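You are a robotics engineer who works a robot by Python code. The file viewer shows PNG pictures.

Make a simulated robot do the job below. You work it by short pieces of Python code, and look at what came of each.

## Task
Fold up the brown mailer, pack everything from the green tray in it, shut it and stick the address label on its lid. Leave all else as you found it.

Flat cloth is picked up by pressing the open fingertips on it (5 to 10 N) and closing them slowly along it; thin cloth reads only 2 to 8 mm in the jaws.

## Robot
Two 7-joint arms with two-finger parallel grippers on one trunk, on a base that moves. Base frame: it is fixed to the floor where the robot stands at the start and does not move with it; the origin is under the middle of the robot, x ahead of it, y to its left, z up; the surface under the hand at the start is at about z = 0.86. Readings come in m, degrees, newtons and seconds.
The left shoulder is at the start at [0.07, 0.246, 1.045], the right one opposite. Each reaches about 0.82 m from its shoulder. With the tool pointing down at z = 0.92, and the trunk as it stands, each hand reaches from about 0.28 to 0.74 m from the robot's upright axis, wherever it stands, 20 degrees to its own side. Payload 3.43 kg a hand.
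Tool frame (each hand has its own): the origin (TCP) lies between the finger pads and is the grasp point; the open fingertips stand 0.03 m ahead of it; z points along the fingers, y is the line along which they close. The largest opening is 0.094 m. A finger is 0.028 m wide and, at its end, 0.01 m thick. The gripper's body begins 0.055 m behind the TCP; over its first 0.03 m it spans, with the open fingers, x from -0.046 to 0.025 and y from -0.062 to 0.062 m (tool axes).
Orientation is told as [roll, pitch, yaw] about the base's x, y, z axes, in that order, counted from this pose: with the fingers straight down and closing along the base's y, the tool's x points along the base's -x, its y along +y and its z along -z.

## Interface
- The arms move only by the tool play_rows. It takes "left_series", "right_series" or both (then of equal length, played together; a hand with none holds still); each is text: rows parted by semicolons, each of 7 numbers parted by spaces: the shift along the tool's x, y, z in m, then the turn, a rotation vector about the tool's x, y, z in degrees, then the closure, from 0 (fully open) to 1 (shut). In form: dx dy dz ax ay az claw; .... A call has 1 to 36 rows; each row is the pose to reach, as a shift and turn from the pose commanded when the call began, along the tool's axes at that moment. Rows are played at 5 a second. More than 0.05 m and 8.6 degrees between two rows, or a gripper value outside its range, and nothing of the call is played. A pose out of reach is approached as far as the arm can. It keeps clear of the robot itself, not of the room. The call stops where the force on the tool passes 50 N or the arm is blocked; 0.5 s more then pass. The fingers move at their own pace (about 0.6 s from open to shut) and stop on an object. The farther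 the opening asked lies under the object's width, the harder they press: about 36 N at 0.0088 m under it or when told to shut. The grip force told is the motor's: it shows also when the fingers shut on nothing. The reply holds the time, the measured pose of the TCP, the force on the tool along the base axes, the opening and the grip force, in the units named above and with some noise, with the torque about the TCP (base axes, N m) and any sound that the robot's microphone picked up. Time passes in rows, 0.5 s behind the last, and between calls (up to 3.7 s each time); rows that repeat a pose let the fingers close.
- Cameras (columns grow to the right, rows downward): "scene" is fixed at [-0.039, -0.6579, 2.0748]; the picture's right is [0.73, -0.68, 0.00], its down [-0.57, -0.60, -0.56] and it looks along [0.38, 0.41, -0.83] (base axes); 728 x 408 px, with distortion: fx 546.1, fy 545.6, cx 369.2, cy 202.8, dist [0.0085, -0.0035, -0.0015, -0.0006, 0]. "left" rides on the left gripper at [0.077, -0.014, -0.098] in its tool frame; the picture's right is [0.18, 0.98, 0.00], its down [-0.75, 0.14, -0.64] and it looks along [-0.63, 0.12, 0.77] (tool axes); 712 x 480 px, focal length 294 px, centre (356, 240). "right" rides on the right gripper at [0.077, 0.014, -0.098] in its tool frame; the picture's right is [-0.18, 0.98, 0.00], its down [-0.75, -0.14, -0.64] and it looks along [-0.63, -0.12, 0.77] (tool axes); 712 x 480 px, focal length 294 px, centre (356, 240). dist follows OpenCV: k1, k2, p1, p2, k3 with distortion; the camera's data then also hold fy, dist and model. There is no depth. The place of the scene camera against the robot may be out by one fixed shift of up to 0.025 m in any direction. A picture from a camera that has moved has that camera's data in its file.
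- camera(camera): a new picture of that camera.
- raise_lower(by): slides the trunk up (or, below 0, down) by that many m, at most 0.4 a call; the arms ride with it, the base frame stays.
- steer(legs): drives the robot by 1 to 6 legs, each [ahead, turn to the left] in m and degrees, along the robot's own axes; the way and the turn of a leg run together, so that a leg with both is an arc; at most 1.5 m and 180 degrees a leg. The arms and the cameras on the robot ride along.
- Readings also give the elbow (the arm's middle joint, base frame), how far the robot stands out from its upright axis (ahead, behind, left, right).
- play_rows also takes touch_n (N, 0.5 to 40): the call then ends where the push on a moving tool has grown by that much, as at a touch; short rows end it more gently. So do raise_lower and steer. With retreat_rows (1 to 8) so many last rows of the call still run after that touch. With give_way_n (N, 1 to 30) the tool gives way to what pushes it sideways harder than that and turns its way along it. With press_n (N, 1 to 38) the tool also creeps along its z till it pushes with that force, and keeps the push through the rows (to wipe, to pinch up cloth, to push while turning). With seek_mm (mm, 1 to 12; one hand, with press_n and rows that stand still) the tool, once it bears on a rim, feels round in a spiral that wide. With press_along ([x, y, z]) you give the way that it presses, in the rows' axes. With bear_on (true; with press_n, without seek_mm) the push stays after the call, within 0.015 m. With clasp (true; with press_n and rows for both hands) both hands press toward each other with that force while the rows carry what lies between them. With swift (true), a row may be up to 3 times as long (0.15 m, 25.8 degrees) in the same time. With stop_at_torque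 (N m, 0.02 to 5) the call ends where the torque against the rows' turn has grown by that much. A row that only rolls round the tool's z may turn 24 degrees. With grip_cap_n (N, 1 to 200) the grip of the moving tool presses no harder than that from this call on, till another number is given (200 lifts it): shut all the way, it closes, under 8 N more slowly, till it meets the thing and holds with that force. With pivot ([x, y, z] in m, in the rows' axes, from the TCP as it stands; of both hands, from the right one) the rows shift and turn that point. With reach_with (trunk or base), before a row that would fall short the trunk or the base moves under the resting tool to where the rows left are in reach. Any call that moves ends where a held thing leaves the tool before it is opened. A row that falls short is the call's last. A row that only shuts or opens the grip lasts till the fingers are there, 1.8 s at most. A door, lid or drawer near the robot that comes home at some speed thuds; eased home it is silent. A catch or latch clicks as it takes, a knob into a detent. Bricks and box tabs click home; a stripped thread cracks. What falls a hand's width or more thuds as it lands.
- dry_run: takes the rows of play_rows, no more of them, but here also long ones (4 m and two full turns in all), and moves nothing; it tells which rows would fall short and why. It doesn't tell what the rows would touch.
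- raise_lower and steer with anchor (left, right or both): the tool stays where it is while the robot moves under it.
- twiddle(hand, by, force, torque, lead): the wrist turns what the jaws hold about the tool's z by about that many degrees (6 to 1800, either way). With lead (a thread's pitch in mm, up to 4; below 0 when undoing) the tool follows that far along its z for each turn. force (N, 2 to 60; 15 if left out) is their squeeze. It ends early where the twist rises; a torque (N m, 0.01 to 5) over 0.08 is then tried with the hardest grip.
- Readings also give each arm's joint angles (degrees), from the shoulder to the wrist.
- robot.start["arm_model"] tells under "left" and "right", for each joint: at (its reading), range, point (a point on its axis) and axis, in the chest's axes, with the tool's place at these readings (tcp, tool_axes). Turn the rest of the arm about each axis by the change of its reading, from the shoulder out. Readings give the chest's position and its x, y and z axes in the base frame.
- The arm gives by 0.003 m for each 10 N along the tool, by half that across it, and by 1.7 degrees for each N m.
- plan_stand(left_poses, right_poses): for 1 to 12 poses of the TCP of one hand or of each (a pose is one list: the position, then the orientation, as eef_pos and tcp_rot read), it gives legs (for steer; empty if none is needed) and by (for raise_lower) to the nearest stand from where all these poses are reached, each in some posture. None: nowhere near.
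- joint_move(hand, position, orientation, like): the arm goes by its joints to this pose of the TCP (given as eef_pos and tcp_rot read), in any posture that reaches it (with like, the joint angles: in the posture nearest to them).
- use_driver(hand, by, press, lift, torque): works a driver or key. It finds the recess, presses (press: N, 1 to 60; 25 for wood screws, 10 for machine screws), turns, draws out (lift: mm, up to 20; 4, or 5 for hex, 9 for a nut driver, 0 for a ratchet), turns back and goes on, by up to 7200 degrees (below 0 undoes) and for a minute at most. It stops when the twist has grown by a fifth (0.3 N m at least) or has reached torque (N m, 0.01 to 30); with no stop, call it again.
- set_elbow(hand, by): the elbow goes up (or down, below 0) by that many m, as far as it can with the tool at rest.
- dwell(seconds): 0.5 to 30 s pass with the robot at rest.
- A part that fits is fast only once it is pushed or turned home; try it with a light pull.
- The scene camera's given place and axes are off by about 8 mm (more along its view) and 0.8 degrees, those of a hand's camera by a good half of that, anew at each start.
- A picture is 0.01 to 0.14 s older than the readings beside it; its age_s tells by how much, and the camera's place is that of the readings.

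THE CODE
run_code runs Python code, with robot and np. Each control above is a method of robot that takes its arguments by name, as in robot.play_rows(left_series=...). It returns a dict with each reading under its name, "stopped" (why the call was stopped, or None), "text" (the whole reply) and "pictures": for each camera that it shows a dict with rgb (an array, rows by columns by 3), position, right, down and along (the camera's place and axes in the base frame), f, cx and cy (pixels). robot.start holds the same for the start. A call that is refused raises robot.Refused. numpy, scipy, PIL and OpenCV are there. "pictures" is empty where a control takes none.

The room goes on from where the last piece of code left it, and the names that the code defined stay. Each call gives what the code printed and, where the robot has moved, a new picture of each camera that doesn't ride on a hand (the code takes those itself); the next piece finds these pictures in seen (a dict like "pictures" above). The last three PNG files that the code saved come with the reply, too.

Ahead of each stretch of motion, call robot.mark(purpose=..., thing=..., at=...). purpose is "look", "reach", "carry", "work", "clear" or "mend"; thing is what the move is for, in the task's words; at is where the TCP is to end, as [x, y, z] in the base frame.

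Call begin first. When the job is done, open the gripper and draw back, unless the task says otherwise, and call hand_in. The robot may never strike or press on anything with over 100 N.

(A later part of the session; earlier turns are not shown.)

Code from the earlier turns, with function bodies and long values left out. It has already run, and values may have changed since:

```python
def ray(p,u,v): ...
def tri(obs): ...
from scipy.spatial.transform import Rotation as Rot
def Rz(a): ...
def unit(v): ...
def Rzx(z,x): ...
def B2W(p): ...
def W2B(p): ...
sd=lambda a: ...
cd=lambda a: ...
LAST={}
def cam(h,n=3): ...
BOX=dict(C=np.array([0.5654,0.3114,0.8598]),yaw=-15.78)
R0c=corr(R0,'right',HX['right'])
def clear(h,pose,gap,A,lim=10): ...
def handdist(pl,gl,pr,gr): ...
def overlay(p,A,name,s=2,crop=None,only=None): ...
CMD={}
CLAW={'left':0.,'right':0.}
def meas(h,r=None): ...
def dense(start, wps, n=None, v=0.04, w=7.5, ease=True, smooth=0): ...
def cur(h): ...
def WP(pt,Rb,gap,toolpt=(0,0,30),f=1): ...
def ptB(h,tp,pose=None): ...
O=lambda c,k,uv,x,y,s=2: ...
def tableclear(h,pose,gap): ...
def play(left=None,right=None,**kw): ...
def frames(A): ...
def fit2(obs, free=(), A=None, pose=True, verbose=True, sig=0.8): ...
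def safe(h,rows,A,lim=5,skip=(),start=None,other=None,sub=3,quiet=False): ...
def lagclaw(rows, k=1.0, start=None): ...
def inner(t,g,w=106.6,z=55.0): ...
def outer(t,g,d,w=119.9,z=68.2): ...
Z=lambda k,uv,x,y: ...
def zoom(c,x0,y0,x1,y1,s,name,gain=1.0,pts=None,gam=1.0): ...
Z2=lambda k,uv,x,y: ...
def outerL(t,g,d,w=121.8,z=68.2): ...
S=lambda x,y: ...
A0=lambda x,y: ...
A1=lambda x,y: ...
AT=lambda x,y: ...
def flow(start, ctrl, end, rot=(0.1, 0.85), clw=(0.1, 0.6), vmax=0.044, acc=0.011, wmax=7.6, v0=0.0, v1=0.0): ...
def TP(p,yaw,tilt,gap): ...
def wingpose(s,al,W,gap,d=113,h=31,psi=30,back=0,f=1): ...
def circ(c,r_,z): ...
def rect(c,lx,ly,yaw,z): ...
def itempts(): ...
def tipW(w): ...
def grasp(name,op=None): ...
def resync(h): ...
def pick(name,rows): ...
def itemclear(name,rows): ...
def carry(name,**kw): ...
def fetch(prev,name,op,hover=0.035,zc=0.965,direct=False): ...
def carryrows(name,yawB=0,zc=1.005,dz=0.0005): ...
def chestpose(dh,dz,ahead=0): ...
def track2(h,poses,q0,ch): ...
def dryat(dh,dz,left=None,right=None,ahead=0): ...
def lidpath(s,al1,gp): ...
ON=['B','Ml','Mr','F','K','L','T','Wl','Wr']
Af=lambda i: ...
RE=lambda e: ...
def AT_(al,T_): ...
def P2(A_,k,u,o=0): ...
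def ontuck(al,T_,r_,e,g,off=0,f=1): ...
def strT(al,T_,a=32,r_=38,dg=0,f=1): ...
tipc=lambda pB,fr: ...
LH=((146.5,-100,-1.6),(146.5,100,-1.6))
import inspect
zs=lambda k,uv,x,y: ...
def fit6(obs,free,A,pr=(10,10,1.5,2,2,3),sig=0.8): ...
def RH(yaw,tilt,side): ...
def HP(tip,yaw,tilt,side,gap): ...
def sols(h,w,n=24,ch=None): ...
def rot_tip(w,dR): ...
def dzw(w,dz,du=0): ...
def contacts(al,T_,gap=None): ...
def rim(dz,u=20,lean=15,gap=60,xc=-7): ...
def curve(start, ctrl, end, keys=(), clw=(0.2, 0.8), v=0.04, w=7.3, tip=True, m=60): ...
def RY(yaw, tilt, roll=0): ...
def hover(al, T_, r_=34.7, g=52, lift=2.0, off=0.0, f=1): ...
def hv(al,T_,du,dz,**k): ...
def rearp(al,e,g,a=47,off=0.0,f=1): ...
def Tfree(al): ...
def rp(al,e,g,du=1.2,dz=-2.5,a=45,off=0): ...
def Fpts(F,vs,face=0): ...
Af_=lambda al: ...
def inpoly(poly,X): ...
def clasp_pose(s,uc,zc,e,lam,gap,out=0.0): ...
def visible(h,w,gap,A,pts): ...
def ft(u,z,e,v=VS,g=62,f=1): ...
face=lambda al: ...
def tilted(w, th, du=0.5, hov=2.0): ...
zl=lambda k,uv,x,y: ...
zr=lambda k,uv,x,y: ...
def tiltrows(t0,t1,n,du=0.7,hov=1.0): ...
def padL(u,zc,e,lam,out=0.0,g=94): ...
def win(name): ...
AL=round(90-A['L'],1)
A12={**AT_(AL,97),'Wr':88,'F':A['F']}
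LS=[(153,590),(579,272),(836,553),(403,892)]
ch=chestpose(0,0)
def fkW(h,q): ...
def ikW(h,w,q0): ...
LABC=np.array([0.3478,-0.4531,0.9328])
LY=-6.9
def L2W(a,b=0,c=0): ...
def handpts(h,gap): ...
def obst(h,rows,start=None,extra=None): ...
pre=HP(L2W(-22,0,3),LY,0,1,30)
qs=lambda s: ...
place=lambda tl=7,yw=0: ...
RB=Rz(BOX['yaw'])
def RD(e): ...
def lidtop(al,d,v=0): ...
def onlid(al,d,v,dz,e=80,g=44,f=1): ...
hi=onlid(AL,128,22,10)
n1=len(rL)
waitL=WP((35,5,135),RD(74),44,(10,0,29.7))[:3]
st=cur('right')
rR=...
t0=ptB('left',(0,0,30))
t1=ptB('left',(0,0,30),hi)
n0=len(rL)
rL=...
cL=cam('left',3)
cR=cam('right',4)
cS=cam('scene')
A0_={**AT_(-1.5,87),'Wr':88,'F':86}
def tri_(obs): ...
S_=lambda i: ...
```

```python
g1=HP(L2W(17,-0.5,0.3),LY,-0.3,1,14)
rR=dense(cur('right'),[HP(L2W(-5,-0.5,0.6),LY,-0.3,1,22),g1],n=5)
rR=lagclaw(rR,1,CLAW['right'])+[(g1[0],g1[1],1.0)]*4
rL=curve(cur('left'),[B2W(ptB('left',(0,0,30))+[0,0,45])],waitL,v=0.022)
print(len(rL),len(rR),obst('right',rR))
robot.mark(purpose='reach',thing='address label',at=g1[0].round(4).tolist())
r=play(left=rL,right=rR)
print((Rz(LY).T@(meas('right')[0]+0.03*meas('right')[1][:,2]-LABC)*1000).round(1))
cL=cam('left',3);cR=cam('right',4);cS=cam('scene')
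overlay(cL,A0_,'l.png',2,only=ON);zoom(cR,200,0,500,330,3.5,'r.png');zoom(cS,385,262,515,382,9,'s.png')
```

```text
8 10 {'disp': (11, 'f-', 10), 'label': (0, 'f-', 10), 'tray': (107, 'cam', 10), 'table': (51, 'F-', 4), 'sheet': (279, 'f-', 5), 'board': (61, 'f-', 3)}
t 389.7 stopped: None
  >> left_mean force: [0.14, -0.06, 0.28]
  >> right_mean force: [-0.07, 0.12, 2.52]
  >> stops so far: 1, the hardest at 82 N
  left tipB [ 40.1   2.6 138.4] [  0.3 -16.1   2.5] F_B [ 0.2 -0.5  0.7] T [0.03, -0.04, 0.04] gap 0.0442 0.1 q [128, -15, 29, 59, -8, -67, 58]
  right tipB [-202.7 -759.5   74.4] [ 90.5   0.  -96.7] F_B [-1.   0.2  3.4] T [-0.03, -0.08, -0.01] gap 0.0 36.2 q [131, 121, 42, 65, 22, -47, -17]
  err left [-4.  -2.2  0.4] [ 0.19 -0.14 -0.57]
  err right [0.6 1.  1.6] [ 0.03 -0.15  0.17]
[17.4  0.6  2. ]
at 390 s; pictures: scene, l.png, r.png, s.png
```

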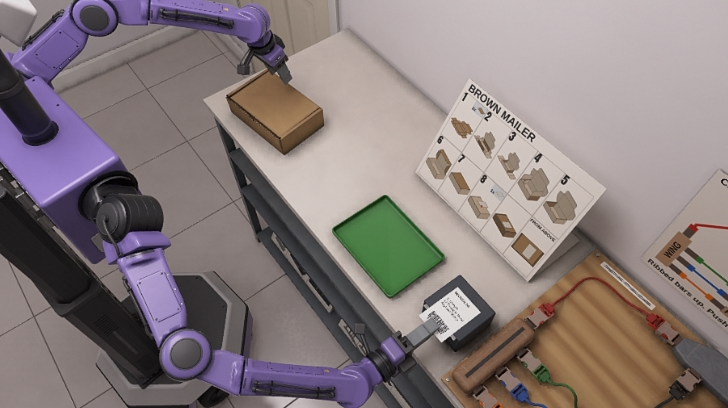

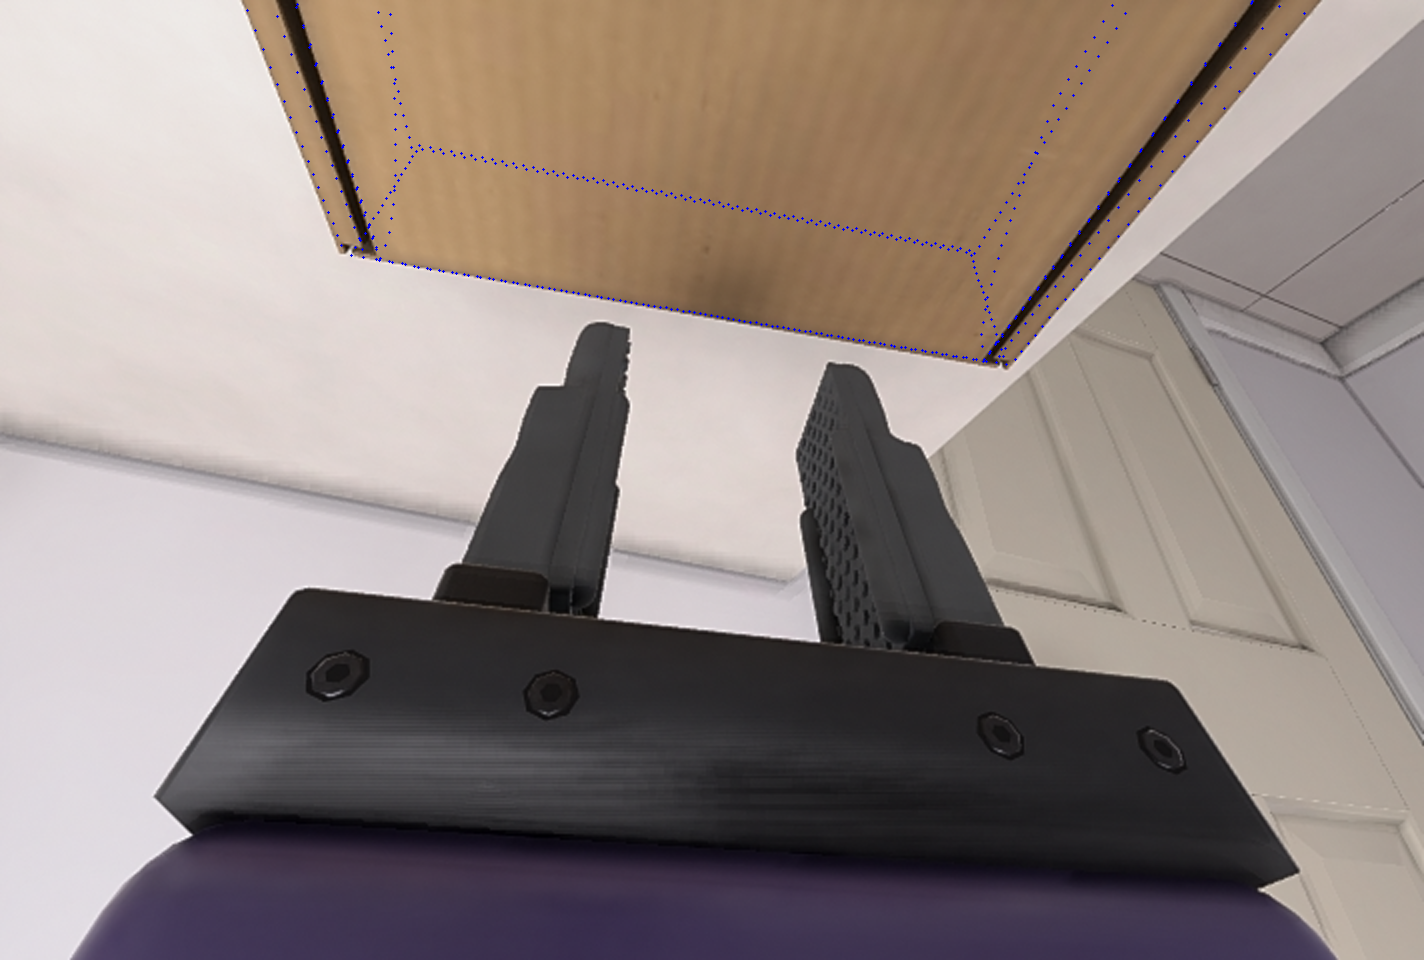

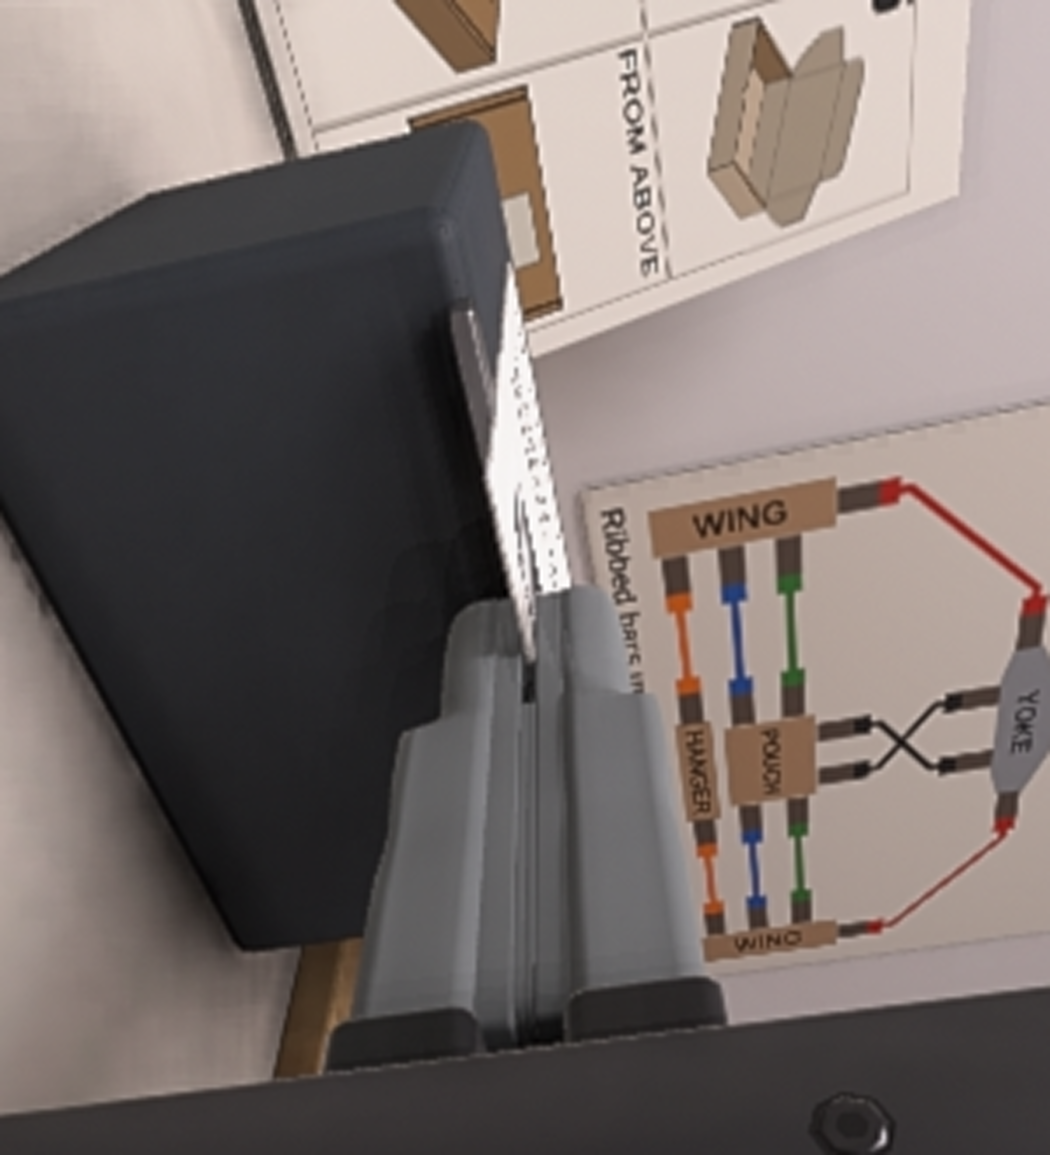

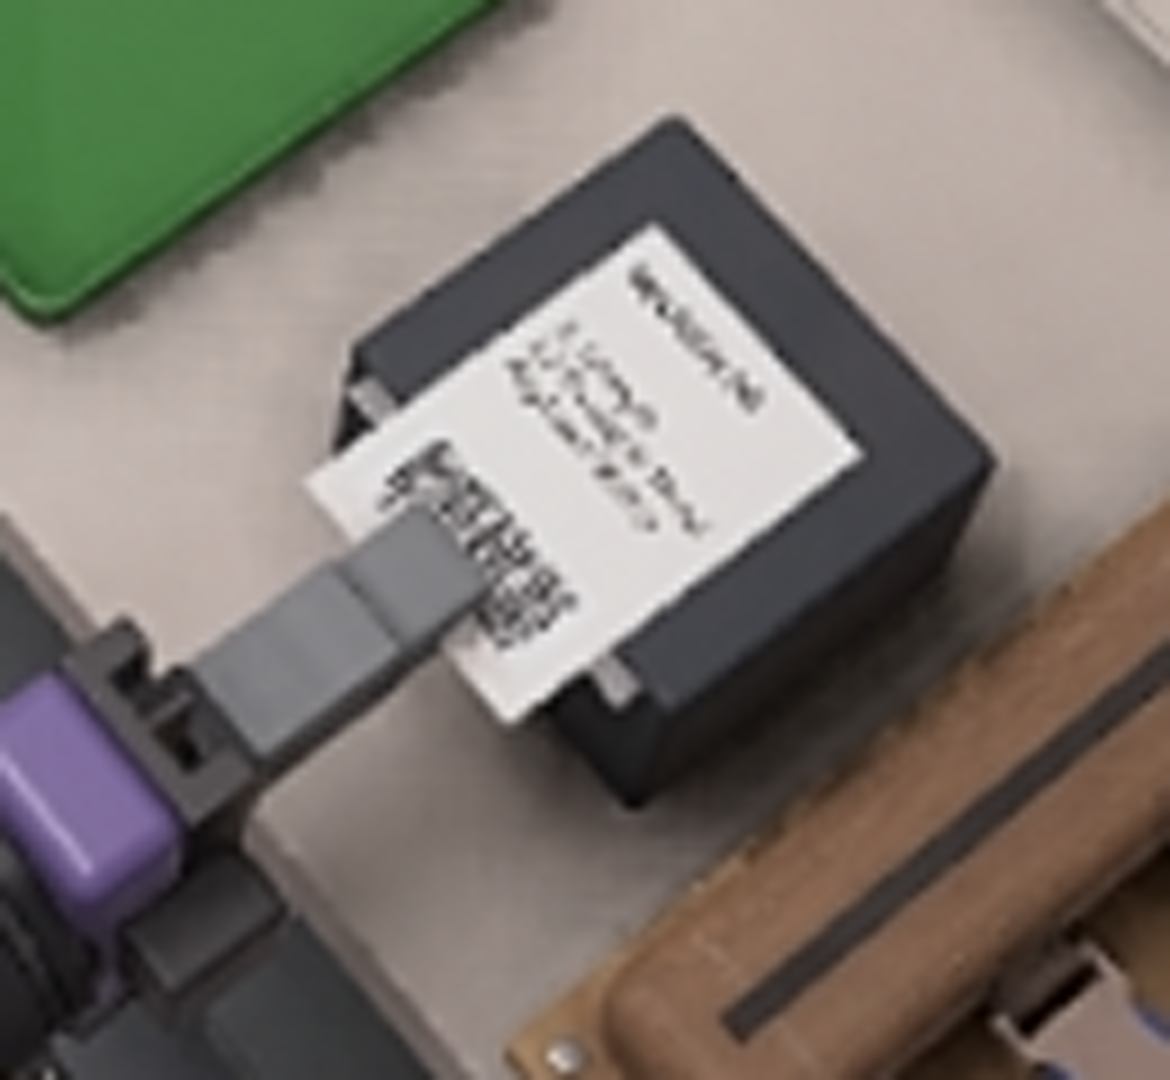

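```python
wps=[HP(L2W(15,-0.5,8),LY,0,1,0),HP(L2W(8,-0.5,24),LY,0,1,0)]
rR=dense(cur('right'),wps,n=5)
robot.mark(purpose='work',thing='address label, peel it off the dispenser',at=rR[-1][0].round(4).tolist())
r=play(right=rR,touch_n=12)
cR=cam('right',4);cS=cam('scene')
zoom(cR,200,0,500,330,3.5,'r.png');zoom(cS,385,262,515,382,9,'s.png')
```

```text
t 391.9 stopped: None
  >> stops so far: 1, the hardest at 82 N
  left tipB [ 40.3   2.4 138.3] [  0.3 -16.2   2.5] F_B [-0.2  0.8  0.7] T [-0.03, 0.04, -0.02] gap 0.0442 0.0 q [128, -15, 29, 59, -8, -67, 58]
  right tipB [-212.8 -758.3   96.4] [ 90.2   0.  -96.8] F_B [ 0.2 -0.   0.1] T [0.01, 0.02, 0.01] gap 0.0 36.2 q [124, 122, 49, 69, 21, -45, -15]
  err right [-1.2 -0.2 -0.2] [-0.01 -0.18  0.07]
at 392 s; pictures: scene, r.png, s.png
```

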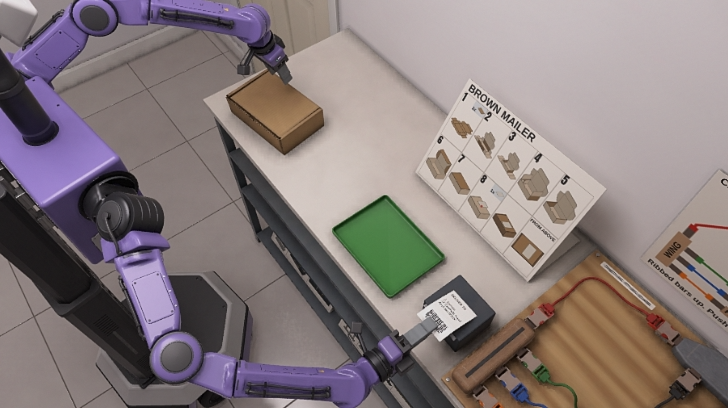

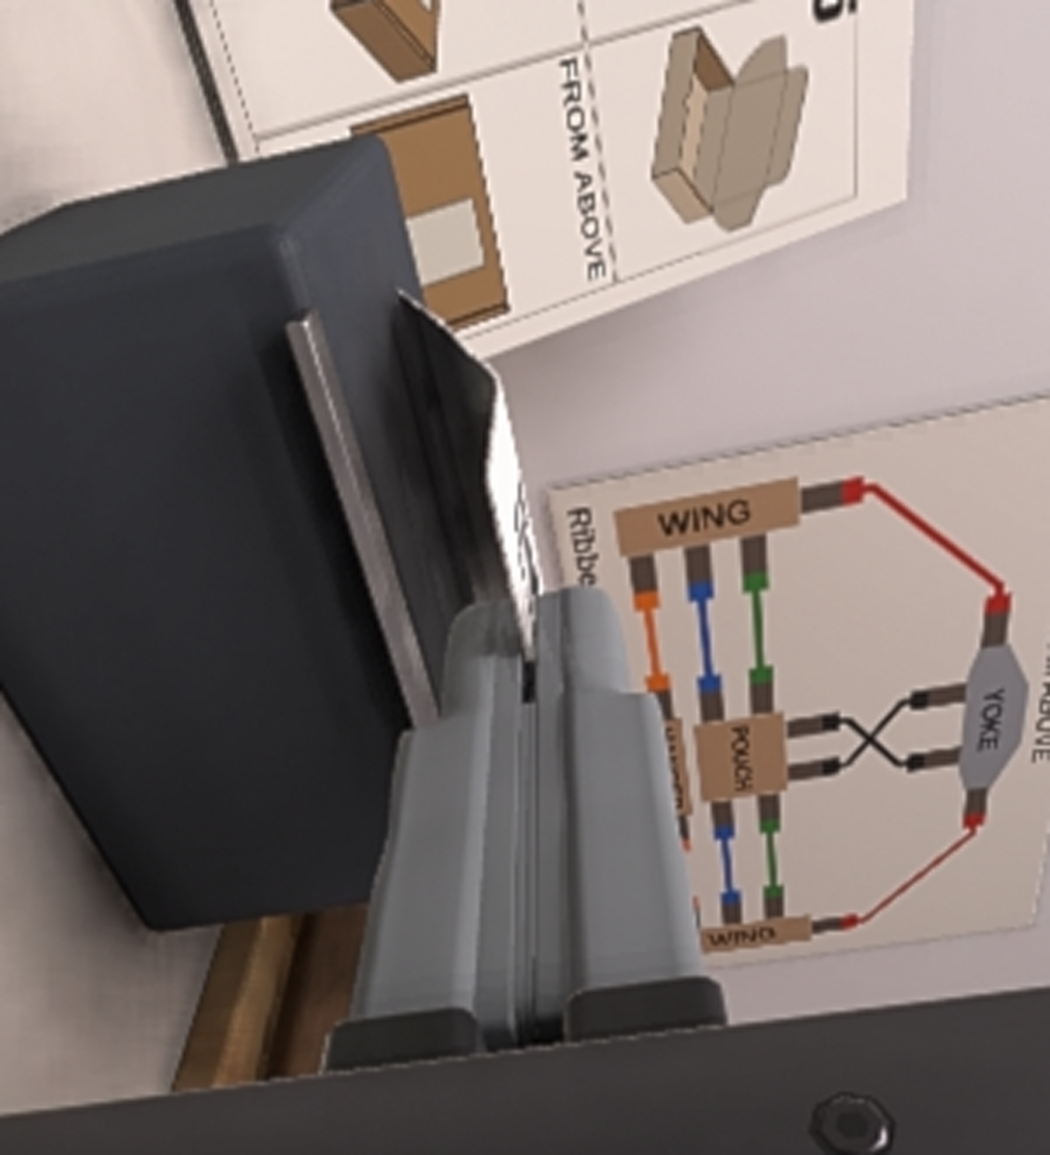

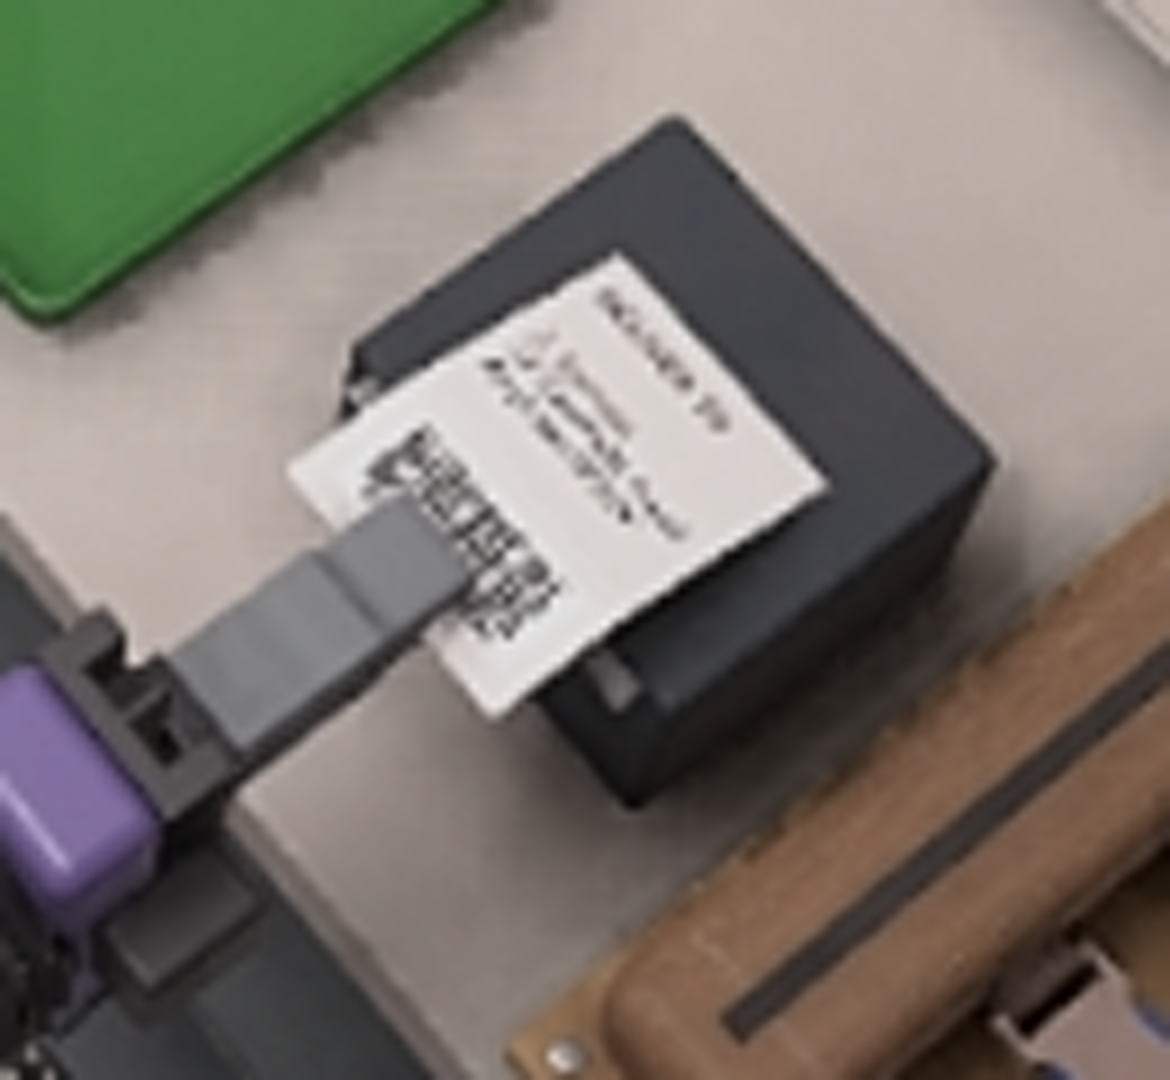

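```python
held=np.array([(x,-y,30+z) for x in (-38,0,38) for z,y in ((0,0),(30,4),(60,18),(85,45))],float)
above=HP(B2W((-41,-22,128)),BOX['yaw'],4,1,0);st=cur('right');t0=st[0]+0.03*st[1][:,2]
print(handdist(cur('left')[:2],44,above[:2],0))
best=None
for nm,ctrl,keys in (('a',[t0+[0.0,0.005,0.06],np.array([0.44,-0.28,1.04]),np.array([0.56,-0.05,1.03]),B2W((-10,-150,140))],[(0.1,st[1]),(0.45,RH(0,10,1)),(0.75,RH(8,14,1))]),
   ('b',[t0+[0.0,0.005,0.06],np.array([0.43,-0.28,1.03]),np.array([0.53,-0.05,1.02]),B2W((-25,-150,135))],[(0.1,st[1]),(0.45,RH(0,8,1)),(0.75,RH(5,10,1))])):
    rR=curve(st,ctrl,above,keys,v=0.036)
    tr=track2('right',rR,LAST['right_joint angles'],ch)
    print(nm,len(rR),obst('right',rR[2:],rR[1],held),[(t[0],t[1],t[2]) for t in tr[5::5]]);safe('right',rR,A0_,lim=30);play(right=rR,dry=True)
```

```text
(44.2, 'cam2', 'body')
a 25 {'disp': (20, 'held', 0.5), 'label': (20, 'held', 0.5), 'tray': (100, 'body', 3), 'table': (75, 'body', 23), 'sheet': (75, 'held', 12), 'board': (69, 'held', 0.5)} [([108, 124, 65, 104, 11, -13, -18], 0.0, 0.43), ([112, 111, 60, 121, 4, 17, -22], 0.0, 0.36), ([120, 85, 45, 128, -16, 45, -6], 0.0, 0.33), ([108, 47, 50, 129, -31, 88, 1], 0.0, 0.32)]
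25 rows []
dry 25 rows: every row is in reach
b 25 {'disp': (19, 'held', 0.5), 'label': (19, 'held', 0.5), 'tray': (91, 'held', 11.5), 'table': (75, 'body', 23), 'sheet': (95, 'held', 12), 'board': (68, 'held', 0.5)} [([109, 126, 63, 105, 12, -14, -19], 0.0, 0.43), ([120, 118, 52, 123, 2, 16, -27], 0.0, 0.35), ([150, 81, 8, 132, -31, 53, 7], 0.0, 0.31), ([119, 36, 37, 131, -32, 96, 11], 0.0, 0.32)]
25 rows []
dry 25 rows: every row is in reach
at 392 s; pictures: scene
```

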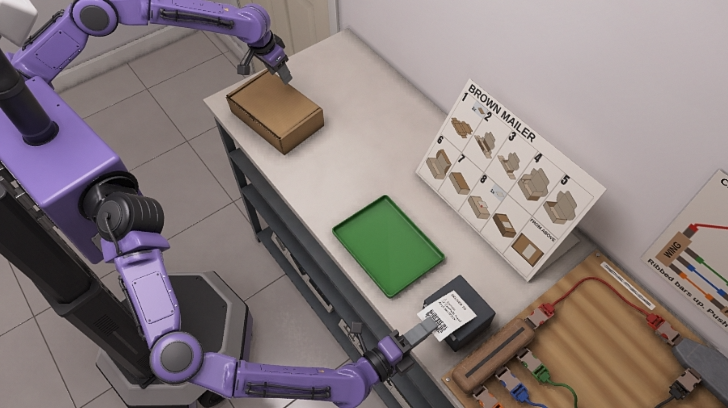

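```python
mR=meas('right');tool=lambda p,m=None:((m or mR)[1].T@(p-(m or mR)[0])*1000).round(1)
p=tri_([(cR,200+400/3.5,292/3.5,1),(cS,385+617/9,262+253/9,0.3)]);print(p.round(4),tool(p))
p=tri_([(cR,200+487/3.5,450/3.5,1),(cS,385+287/9,262+466/9,0.3)]);print(p.round(4),tool(p))
# left edge of the label lies in the plane x_tool = +38
for x,y in ((487,450),(495,400),(493,374),(470,352),(445,322),(420,305),(400,292)):
    d=mR[1].T@ray(cR,200+x/3.5,y/3.5);c=mR[1].T@(cR['position']-mR[0])*1000;print((c+d*(37.5-c[0])/d[0]).round(1))
zoom(cR,300,70,370,150,14,'r.png',gain=1.6)
```

```text
[ 0.452  -0.4311  0.9344] [ 35.1 -22.6 123.9]
[ 0.3448 -0.4151  0.9561] [38.3 -0.5 15.6]
[37.5 -0.8 17.4]
[37.5 -0.5 34.4]
[37.5 -1.1 45.3]
[37.5 -4.8 58. ]
[37.5 -9.9 78. ]
[ 37.5 -15.2  92.9]
[ 37.5 -20.1 106.2]
at 392 s; pictures: r.png
```

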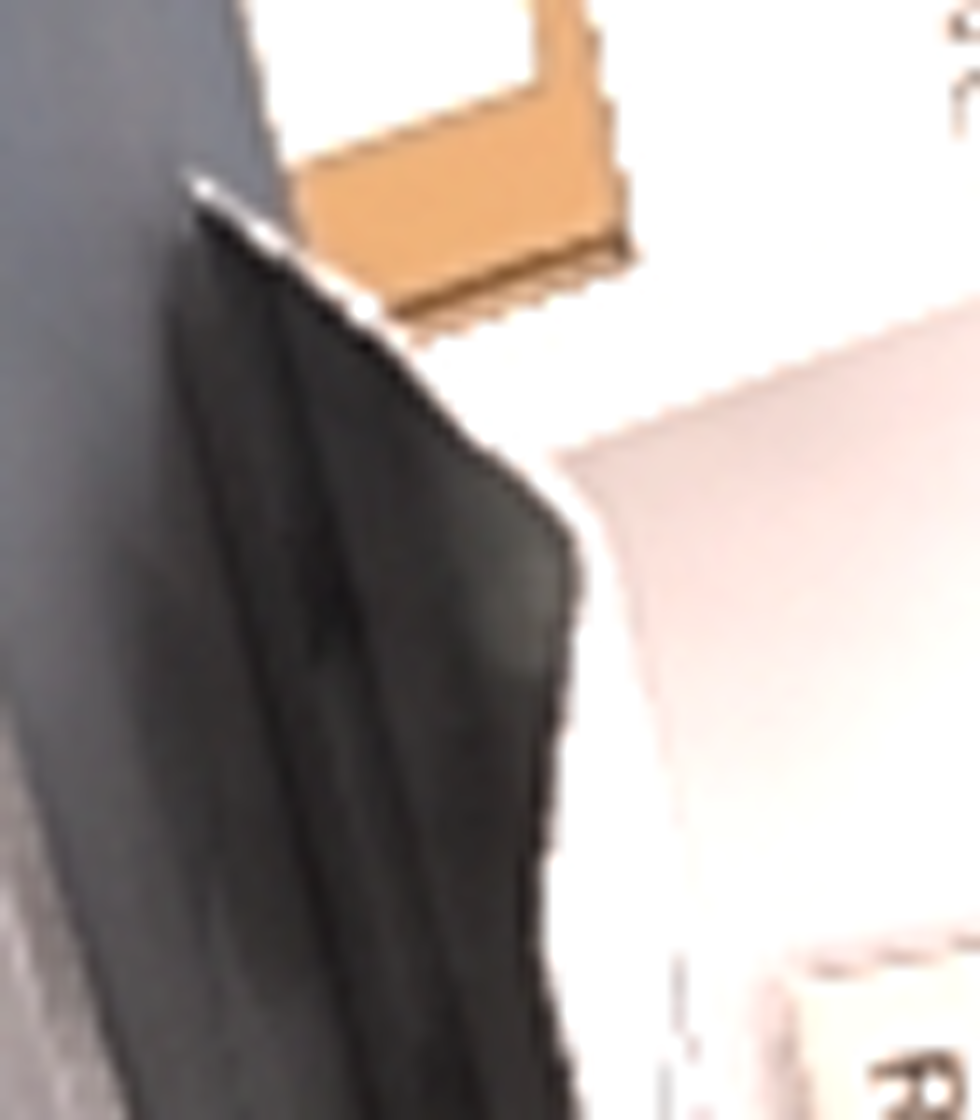

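```python
above=HP(B2W((-41,-22,135)),BOX['yaw'],3,1,0)
rR=curve(st,[t0+[0.0,0.005,0.065],np.array([0.44,-0.28,1.045]),np.array([0.56,-0.05,1.035]),B2W((-15,-150,150))],above,[(0.1,st[1]),(0.45,RH(0,8,1)),(0.75,RH(7,11,1))],v=0.034)
print(len(rR),min(handdist(cur('left')[:2],44,w[:2],0)[0] for w in rR[-6:]));play(right=rR,dry=True)
robot.mark(purpose='carry',thing='address label',at=HP(B2W((-40,-22,82)),BOX['yaw'],7,1,0)[0].round(4).tolist())
r=play(right=rR)
cL=cam('left',4);cR=cam('right',4);cS=cam('scene',5)
overlay(cL,A0_,'l.png',2,only=ON);overlay(cR,A0_,'r.png',2,only=ON);overlay(cS,A0_,'s.png',7,(190,30,370,170),only=ON)
```

```text
27 31.6
dry 27 rows: every row is in reach
t 397.7 stopped: None
  >> stops so far: 1, the hardest at 82 N
  left tipB [ 40.5   2.6 138.2] [  0.4 -16.2   2.5] F_B [0.2 0.2 0.6] T [-0.01, -0.02, 0.0] gap 0.0442 0.0 q [128, -15, 29, 59, -8, -67, 58]
  right tipB [-40.5 -21.8 136. ] [ 86.8   0.  -87.1] F_B [ 1.  -0.1  0.4] T [-0.03, 0.03, 0.01] gap 0.0 36.3 q [106, 19, 52, 122, -36, 116, -3]
  err right [-0.6  0.4  0.7] [ 0.03  0.21 -0.12]
at 398 s; pictures: scene, l.png, r.png, s.png
```

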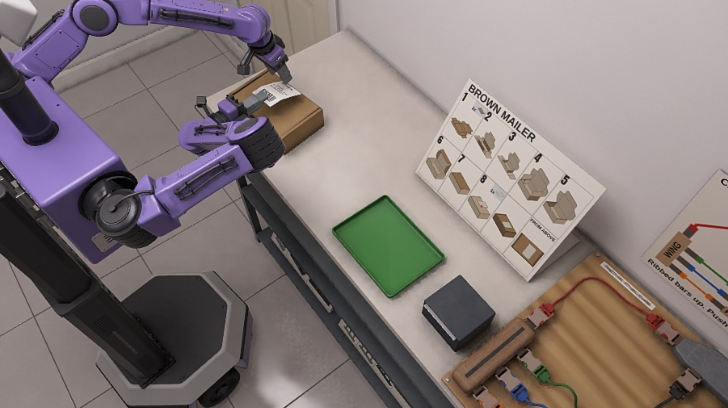

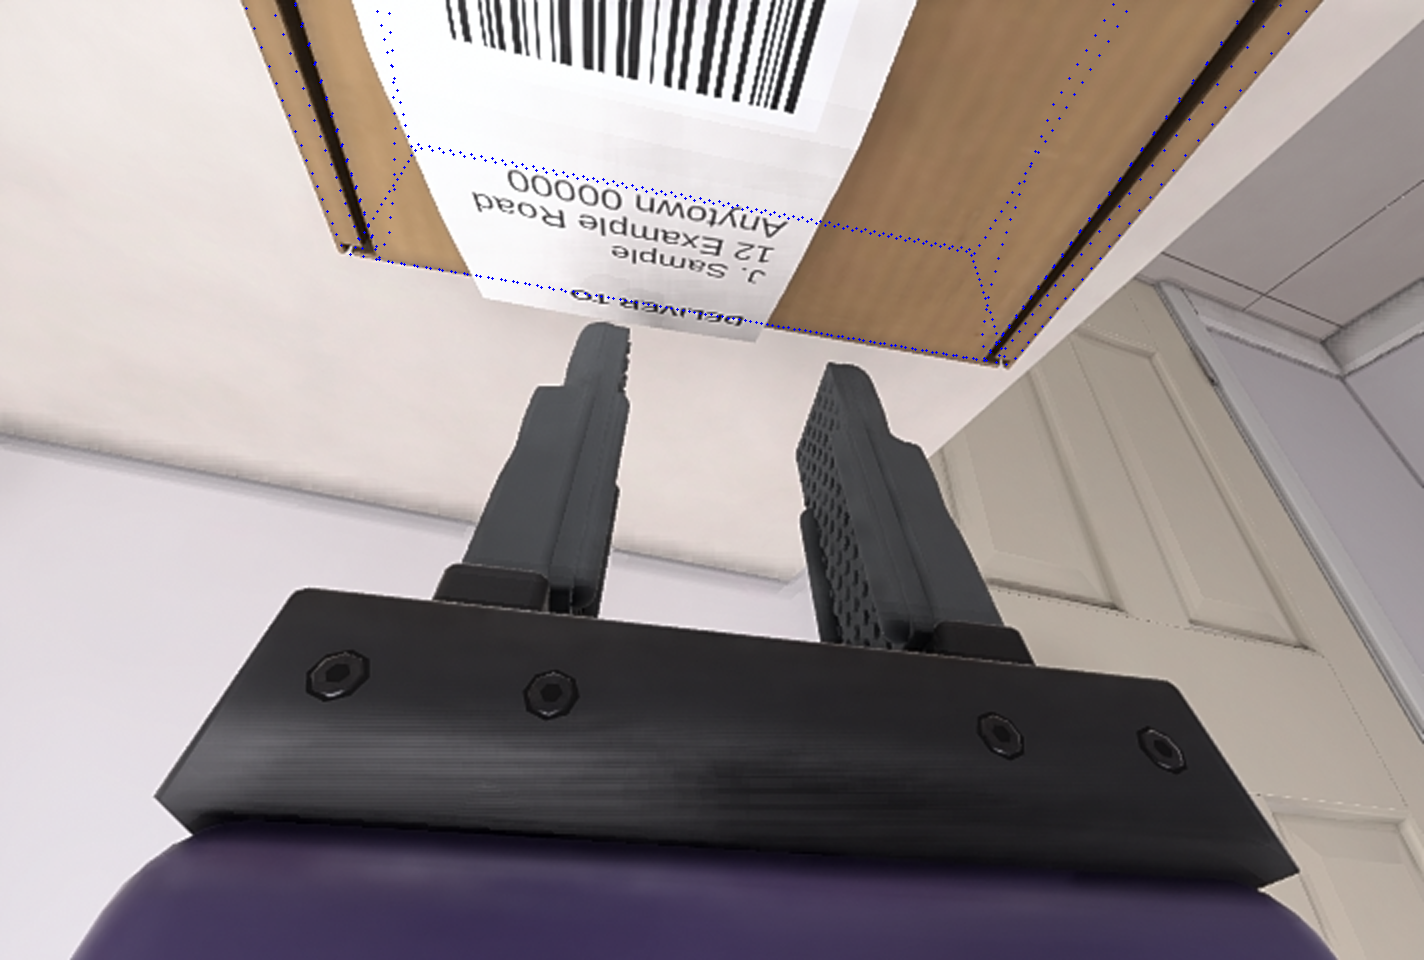

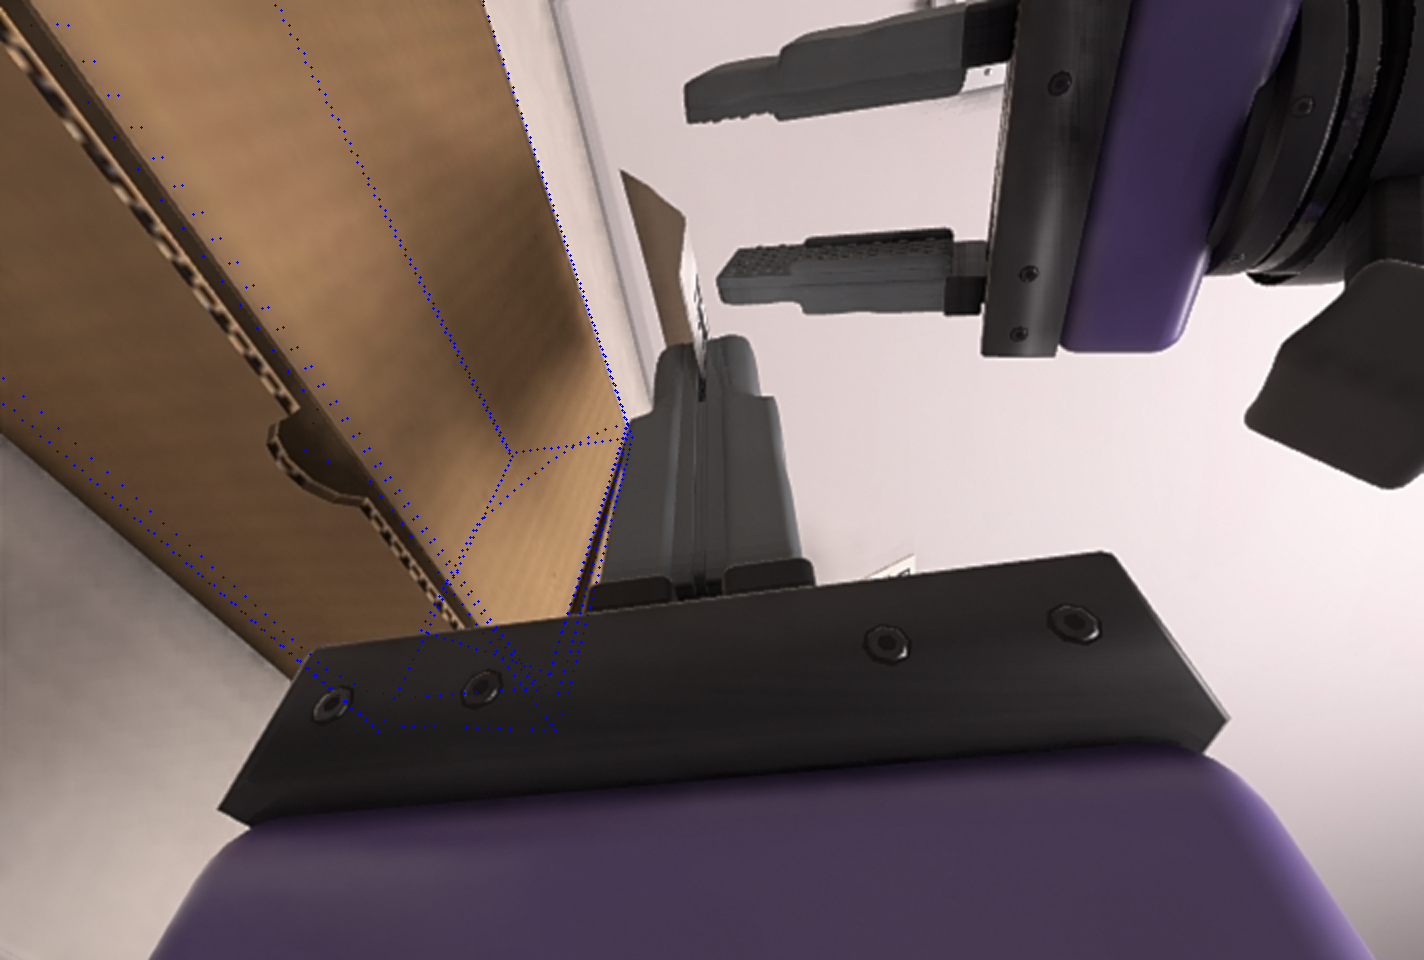

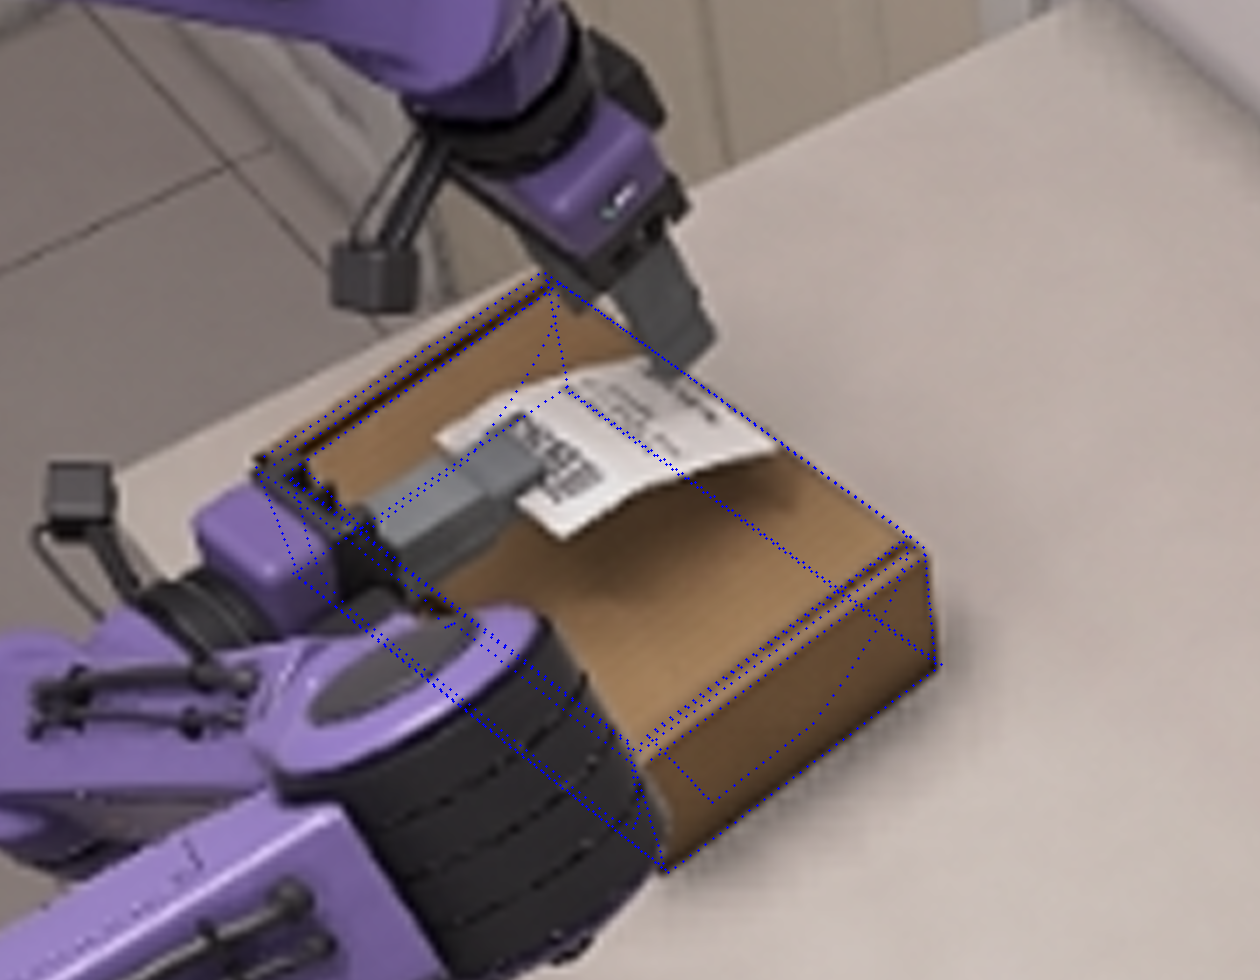

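```python
zs=lambda k,uv,x,y:(cS,k,uv,(190+x/7,30+y/7));FTo=((-145.3,-110,-2.8),(-145.3,110,-2.8));FB=((-76.7,-110,-2.8),(-76.7,110,-2.8));KH2=((146.5,-100,-2.8),(146.5,100,-2.8));LT2=((297,-100,-2.8),(297,100,-2.8))
obs=[O(cL,'Sr',(77.5,-187.8,-2.6),340,250),O(cL,'Sl',(77.5,187.8,-2.6),1010,366),O(cL,'Sr',((-70,-187.8,-2.6),(70,-187.8,-2.6)),241,0),O(cL,'Sl',((-70,187.8,-2.6),(70,187.8,-2.6)),1322,0),
 O(cR,'F',FTo,0,42),O(cR,'F',FTo,445,625),O(cR,'F',FB,0,432),O(cR,'F',FB,290,678),O(cR,'L',LT2,38,0),O(cR,'L',LT2,480,622),O(cR,'L',LH,484,0),O(cR,'L',LH,626,420),
 zs('Sr',(77.5,-118.8,-2.6),938,666),zs('Sr',(77.5,-187.8,-2.6),927,551),zs('Sl',(77.5,187.8,-2.6),548,271),zs('F',(-145.3,116,-2.8),255,463)]
A=fit2(obs,('L','F'),A0_,sig=1.2);AL=round(90-A['L'],1);A0_={**A,'T':88}
for nm,ob in (('far-left',[(cR,621/2,170/2,1),(cL,757/2,342/2,1)]),('far-right',[(cL,483/2,297/2,1),(cS,190+778/7,30+445/7,0.3)]),('near-left',[(cR,680/2,258/2,1),(cS,190+435/7,30+437/7,0.3)])):
    p=tri_(ob);print(nm,W2B(p).round(1),tool(p,meas('right')))
print(ptB('right',(0,0,30),meas('right')),ptB('right',(0,0,30)),ptB('left',(10,0,29.7),meas('left')),ptB('left',(10,0,29.7)),lidtop(AL,20),lidtop(AL,117))
```

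```text
d [-0.   0.8 -0.6] box {'C': array([0.5261, 0.3152, 0.8612]), 'yaw': 2.5092312776023853} {'L': 92.1, 'F': 85.2} res [0.5 0.3 0.1 0.4 0.3 1.9 0.2 0.2 0.2 0.6 0.1 0.  0.8 0.8 1.1 1.2]
far-left [ 50.8  13.2 105.6] [ 35.3 -24.9 123.9]
far-right [ 52.2 -61.3 105.7] [-39.2 -24.6 124.7]
near-left [-54.7  14.4 136. ] [37.4 -0.3 17. ]
[-41.3568 -22.9224 135.6342] [-40.9425 -23.1685 135.1903] [ 31.3891   2.4638 135.2311] [ 33.7836   3.8892 135.1297] [56.6365  0.     70.3657] [-40.2984   0.      66.8113]
at 398 s; pictures: none, as the robot has not moved
```

```python
resync('left');Y=BOX['yaw']
Hh_=lambda u,z,tl,gap=0,v=-21:HP(B2W((u,v,z)),Y,tl,1,gap)
rR=dense(cur('right'),[Hh_(-35,112,3),Hh_(-34.6,99,3),Hh_(-36.5,88,5)+(0.6,),Hh_(-37.8,81.5,7)+(0.5,)],n=8)
def wipeP(u,dz,e=74,g=44,v=-22):
    d=77.5-u;return WP(lidtop(AL,d,v)+[0,0,0.6+dz],RD(e),g,(10,0,29.7))[:2]+(CLAW['left'],)
rL=dense(cur('left'),[wipeP(44,40),wipeP(48,14),wipeP(48,3)],n=8)+[wipeP(48,-1),wipeP(48,-3.5),wipeP(48,-4)]
rL=[cur('left')]+rL
print([ptB('left',(10,0,29.7),w).round(0).tolist() for w in rL]);print([ptB('right',(0,0,30),w).round(0).tolist() for w in rR])
print(clear('right',rR[-1][:2],0,A0_,12),tableclear('right',rR[-1][:2],0),min(handdist(a[:2],44,rR[min(i,7)][:2],0)[0] for i,a in enumerate(rL)))
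play(left=rL,right=rR,dry=True)
```

```text
[[31.0, 2.0, 135.0], [32.0, 0.0, 133.0], [35.0, -6.0, 127.0], [39.0, -14.0, 119.0], [43.0, -22.0, 110.0], [45.0, -22.0, 98.0], [47.0, -22.0, 86.0], [47.0, -22.0, 77.0], [47.0, -22.0, 74.0], [47.0, -22.0, 70.0], [47.0, -22.0, 67.0], [47.0, -22.0, 67.0]]
[[-40.0, -23.0, 132.0], [-38.0, -22.0, 123.0], [-35.0, -21.0, 111.0], [-35.0, -21.0, 98.0], [-36.0, -21.0, 91.0], [-37.0, -21.0, 85.0], [-38.0, -21.0, 82.0], [-38.0, -21.0, 82.0]]
[(4.3, 'F-', 'F'), (6.8, 'f-', 'L'), (6.9, 'F-', 'L'), (7.3, 'F-', 'T')] (31.8, 'body') 34.6
dry 12 rows: every row is in reach
at 398 s; pictures: scene
```

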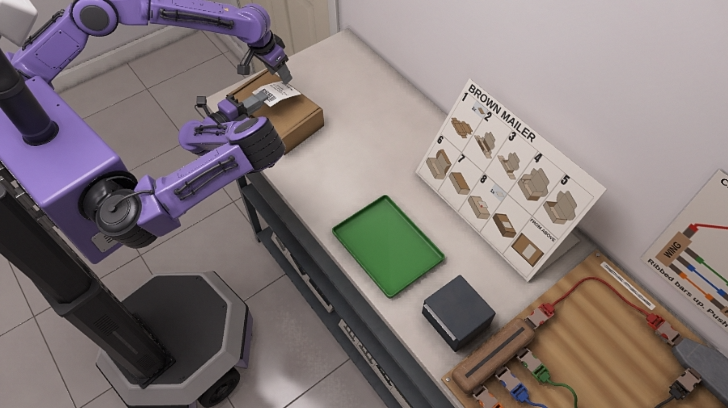

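```python
rL=[cur('left')]+dense(cur('left'),[wipeP(44,40),wipeP(48,10)],n=7)
robot.mark(purpose='carry',thing='address label, lay it on the lid',at=rR[-1][0].round(4).tolist())
r=play(left=rL,right=rR)
cL=cam('left',4);cR=cam('right',4);cS=cam('scene',5)
tg=[B2W(lidtop(AL,77.5-u,v)) for u in (-55,58.5) for v in (16,-60)]
zoom(cL,0,0,712,480,2,'l.png',pts=tg);zoom(cR,100,0,500,330,3,'r.png',pts=tg);zoom(cS,190,40,350,170,8,'s.png',pts=tg)
```

```text
t 399.9 stopped: None
  >> stops so far: 1, the hardest at 82 N
  left tipB [ 58.8 -22.8  84.4] [  0.  -15.8   2.5] F_B [ 0.1  0.1 -0.8] T [0.02, -0.01, 0.03] gap 0.0442 0.0 q [116, -18, 31, 47, -14, -69, 61]
  right tipB [-36.7 -20.7  82.6] [ 82.9   0.  -87.5] F_B [-0.7 -0.3 -0.1] T [0.01, -0.02, 0.02] gap 0.0 35.8 q [99, 18, 51, 117, -36, 114, 0]
  err left [ 2.  -0.5  1.8] [-0.01  0.22 -0.04]
  err right [1.2 0.6 0.3] [ 0.05  0.12 -0.01]
at 400 s; pictures: scene, l.png, r.png, s.png
```

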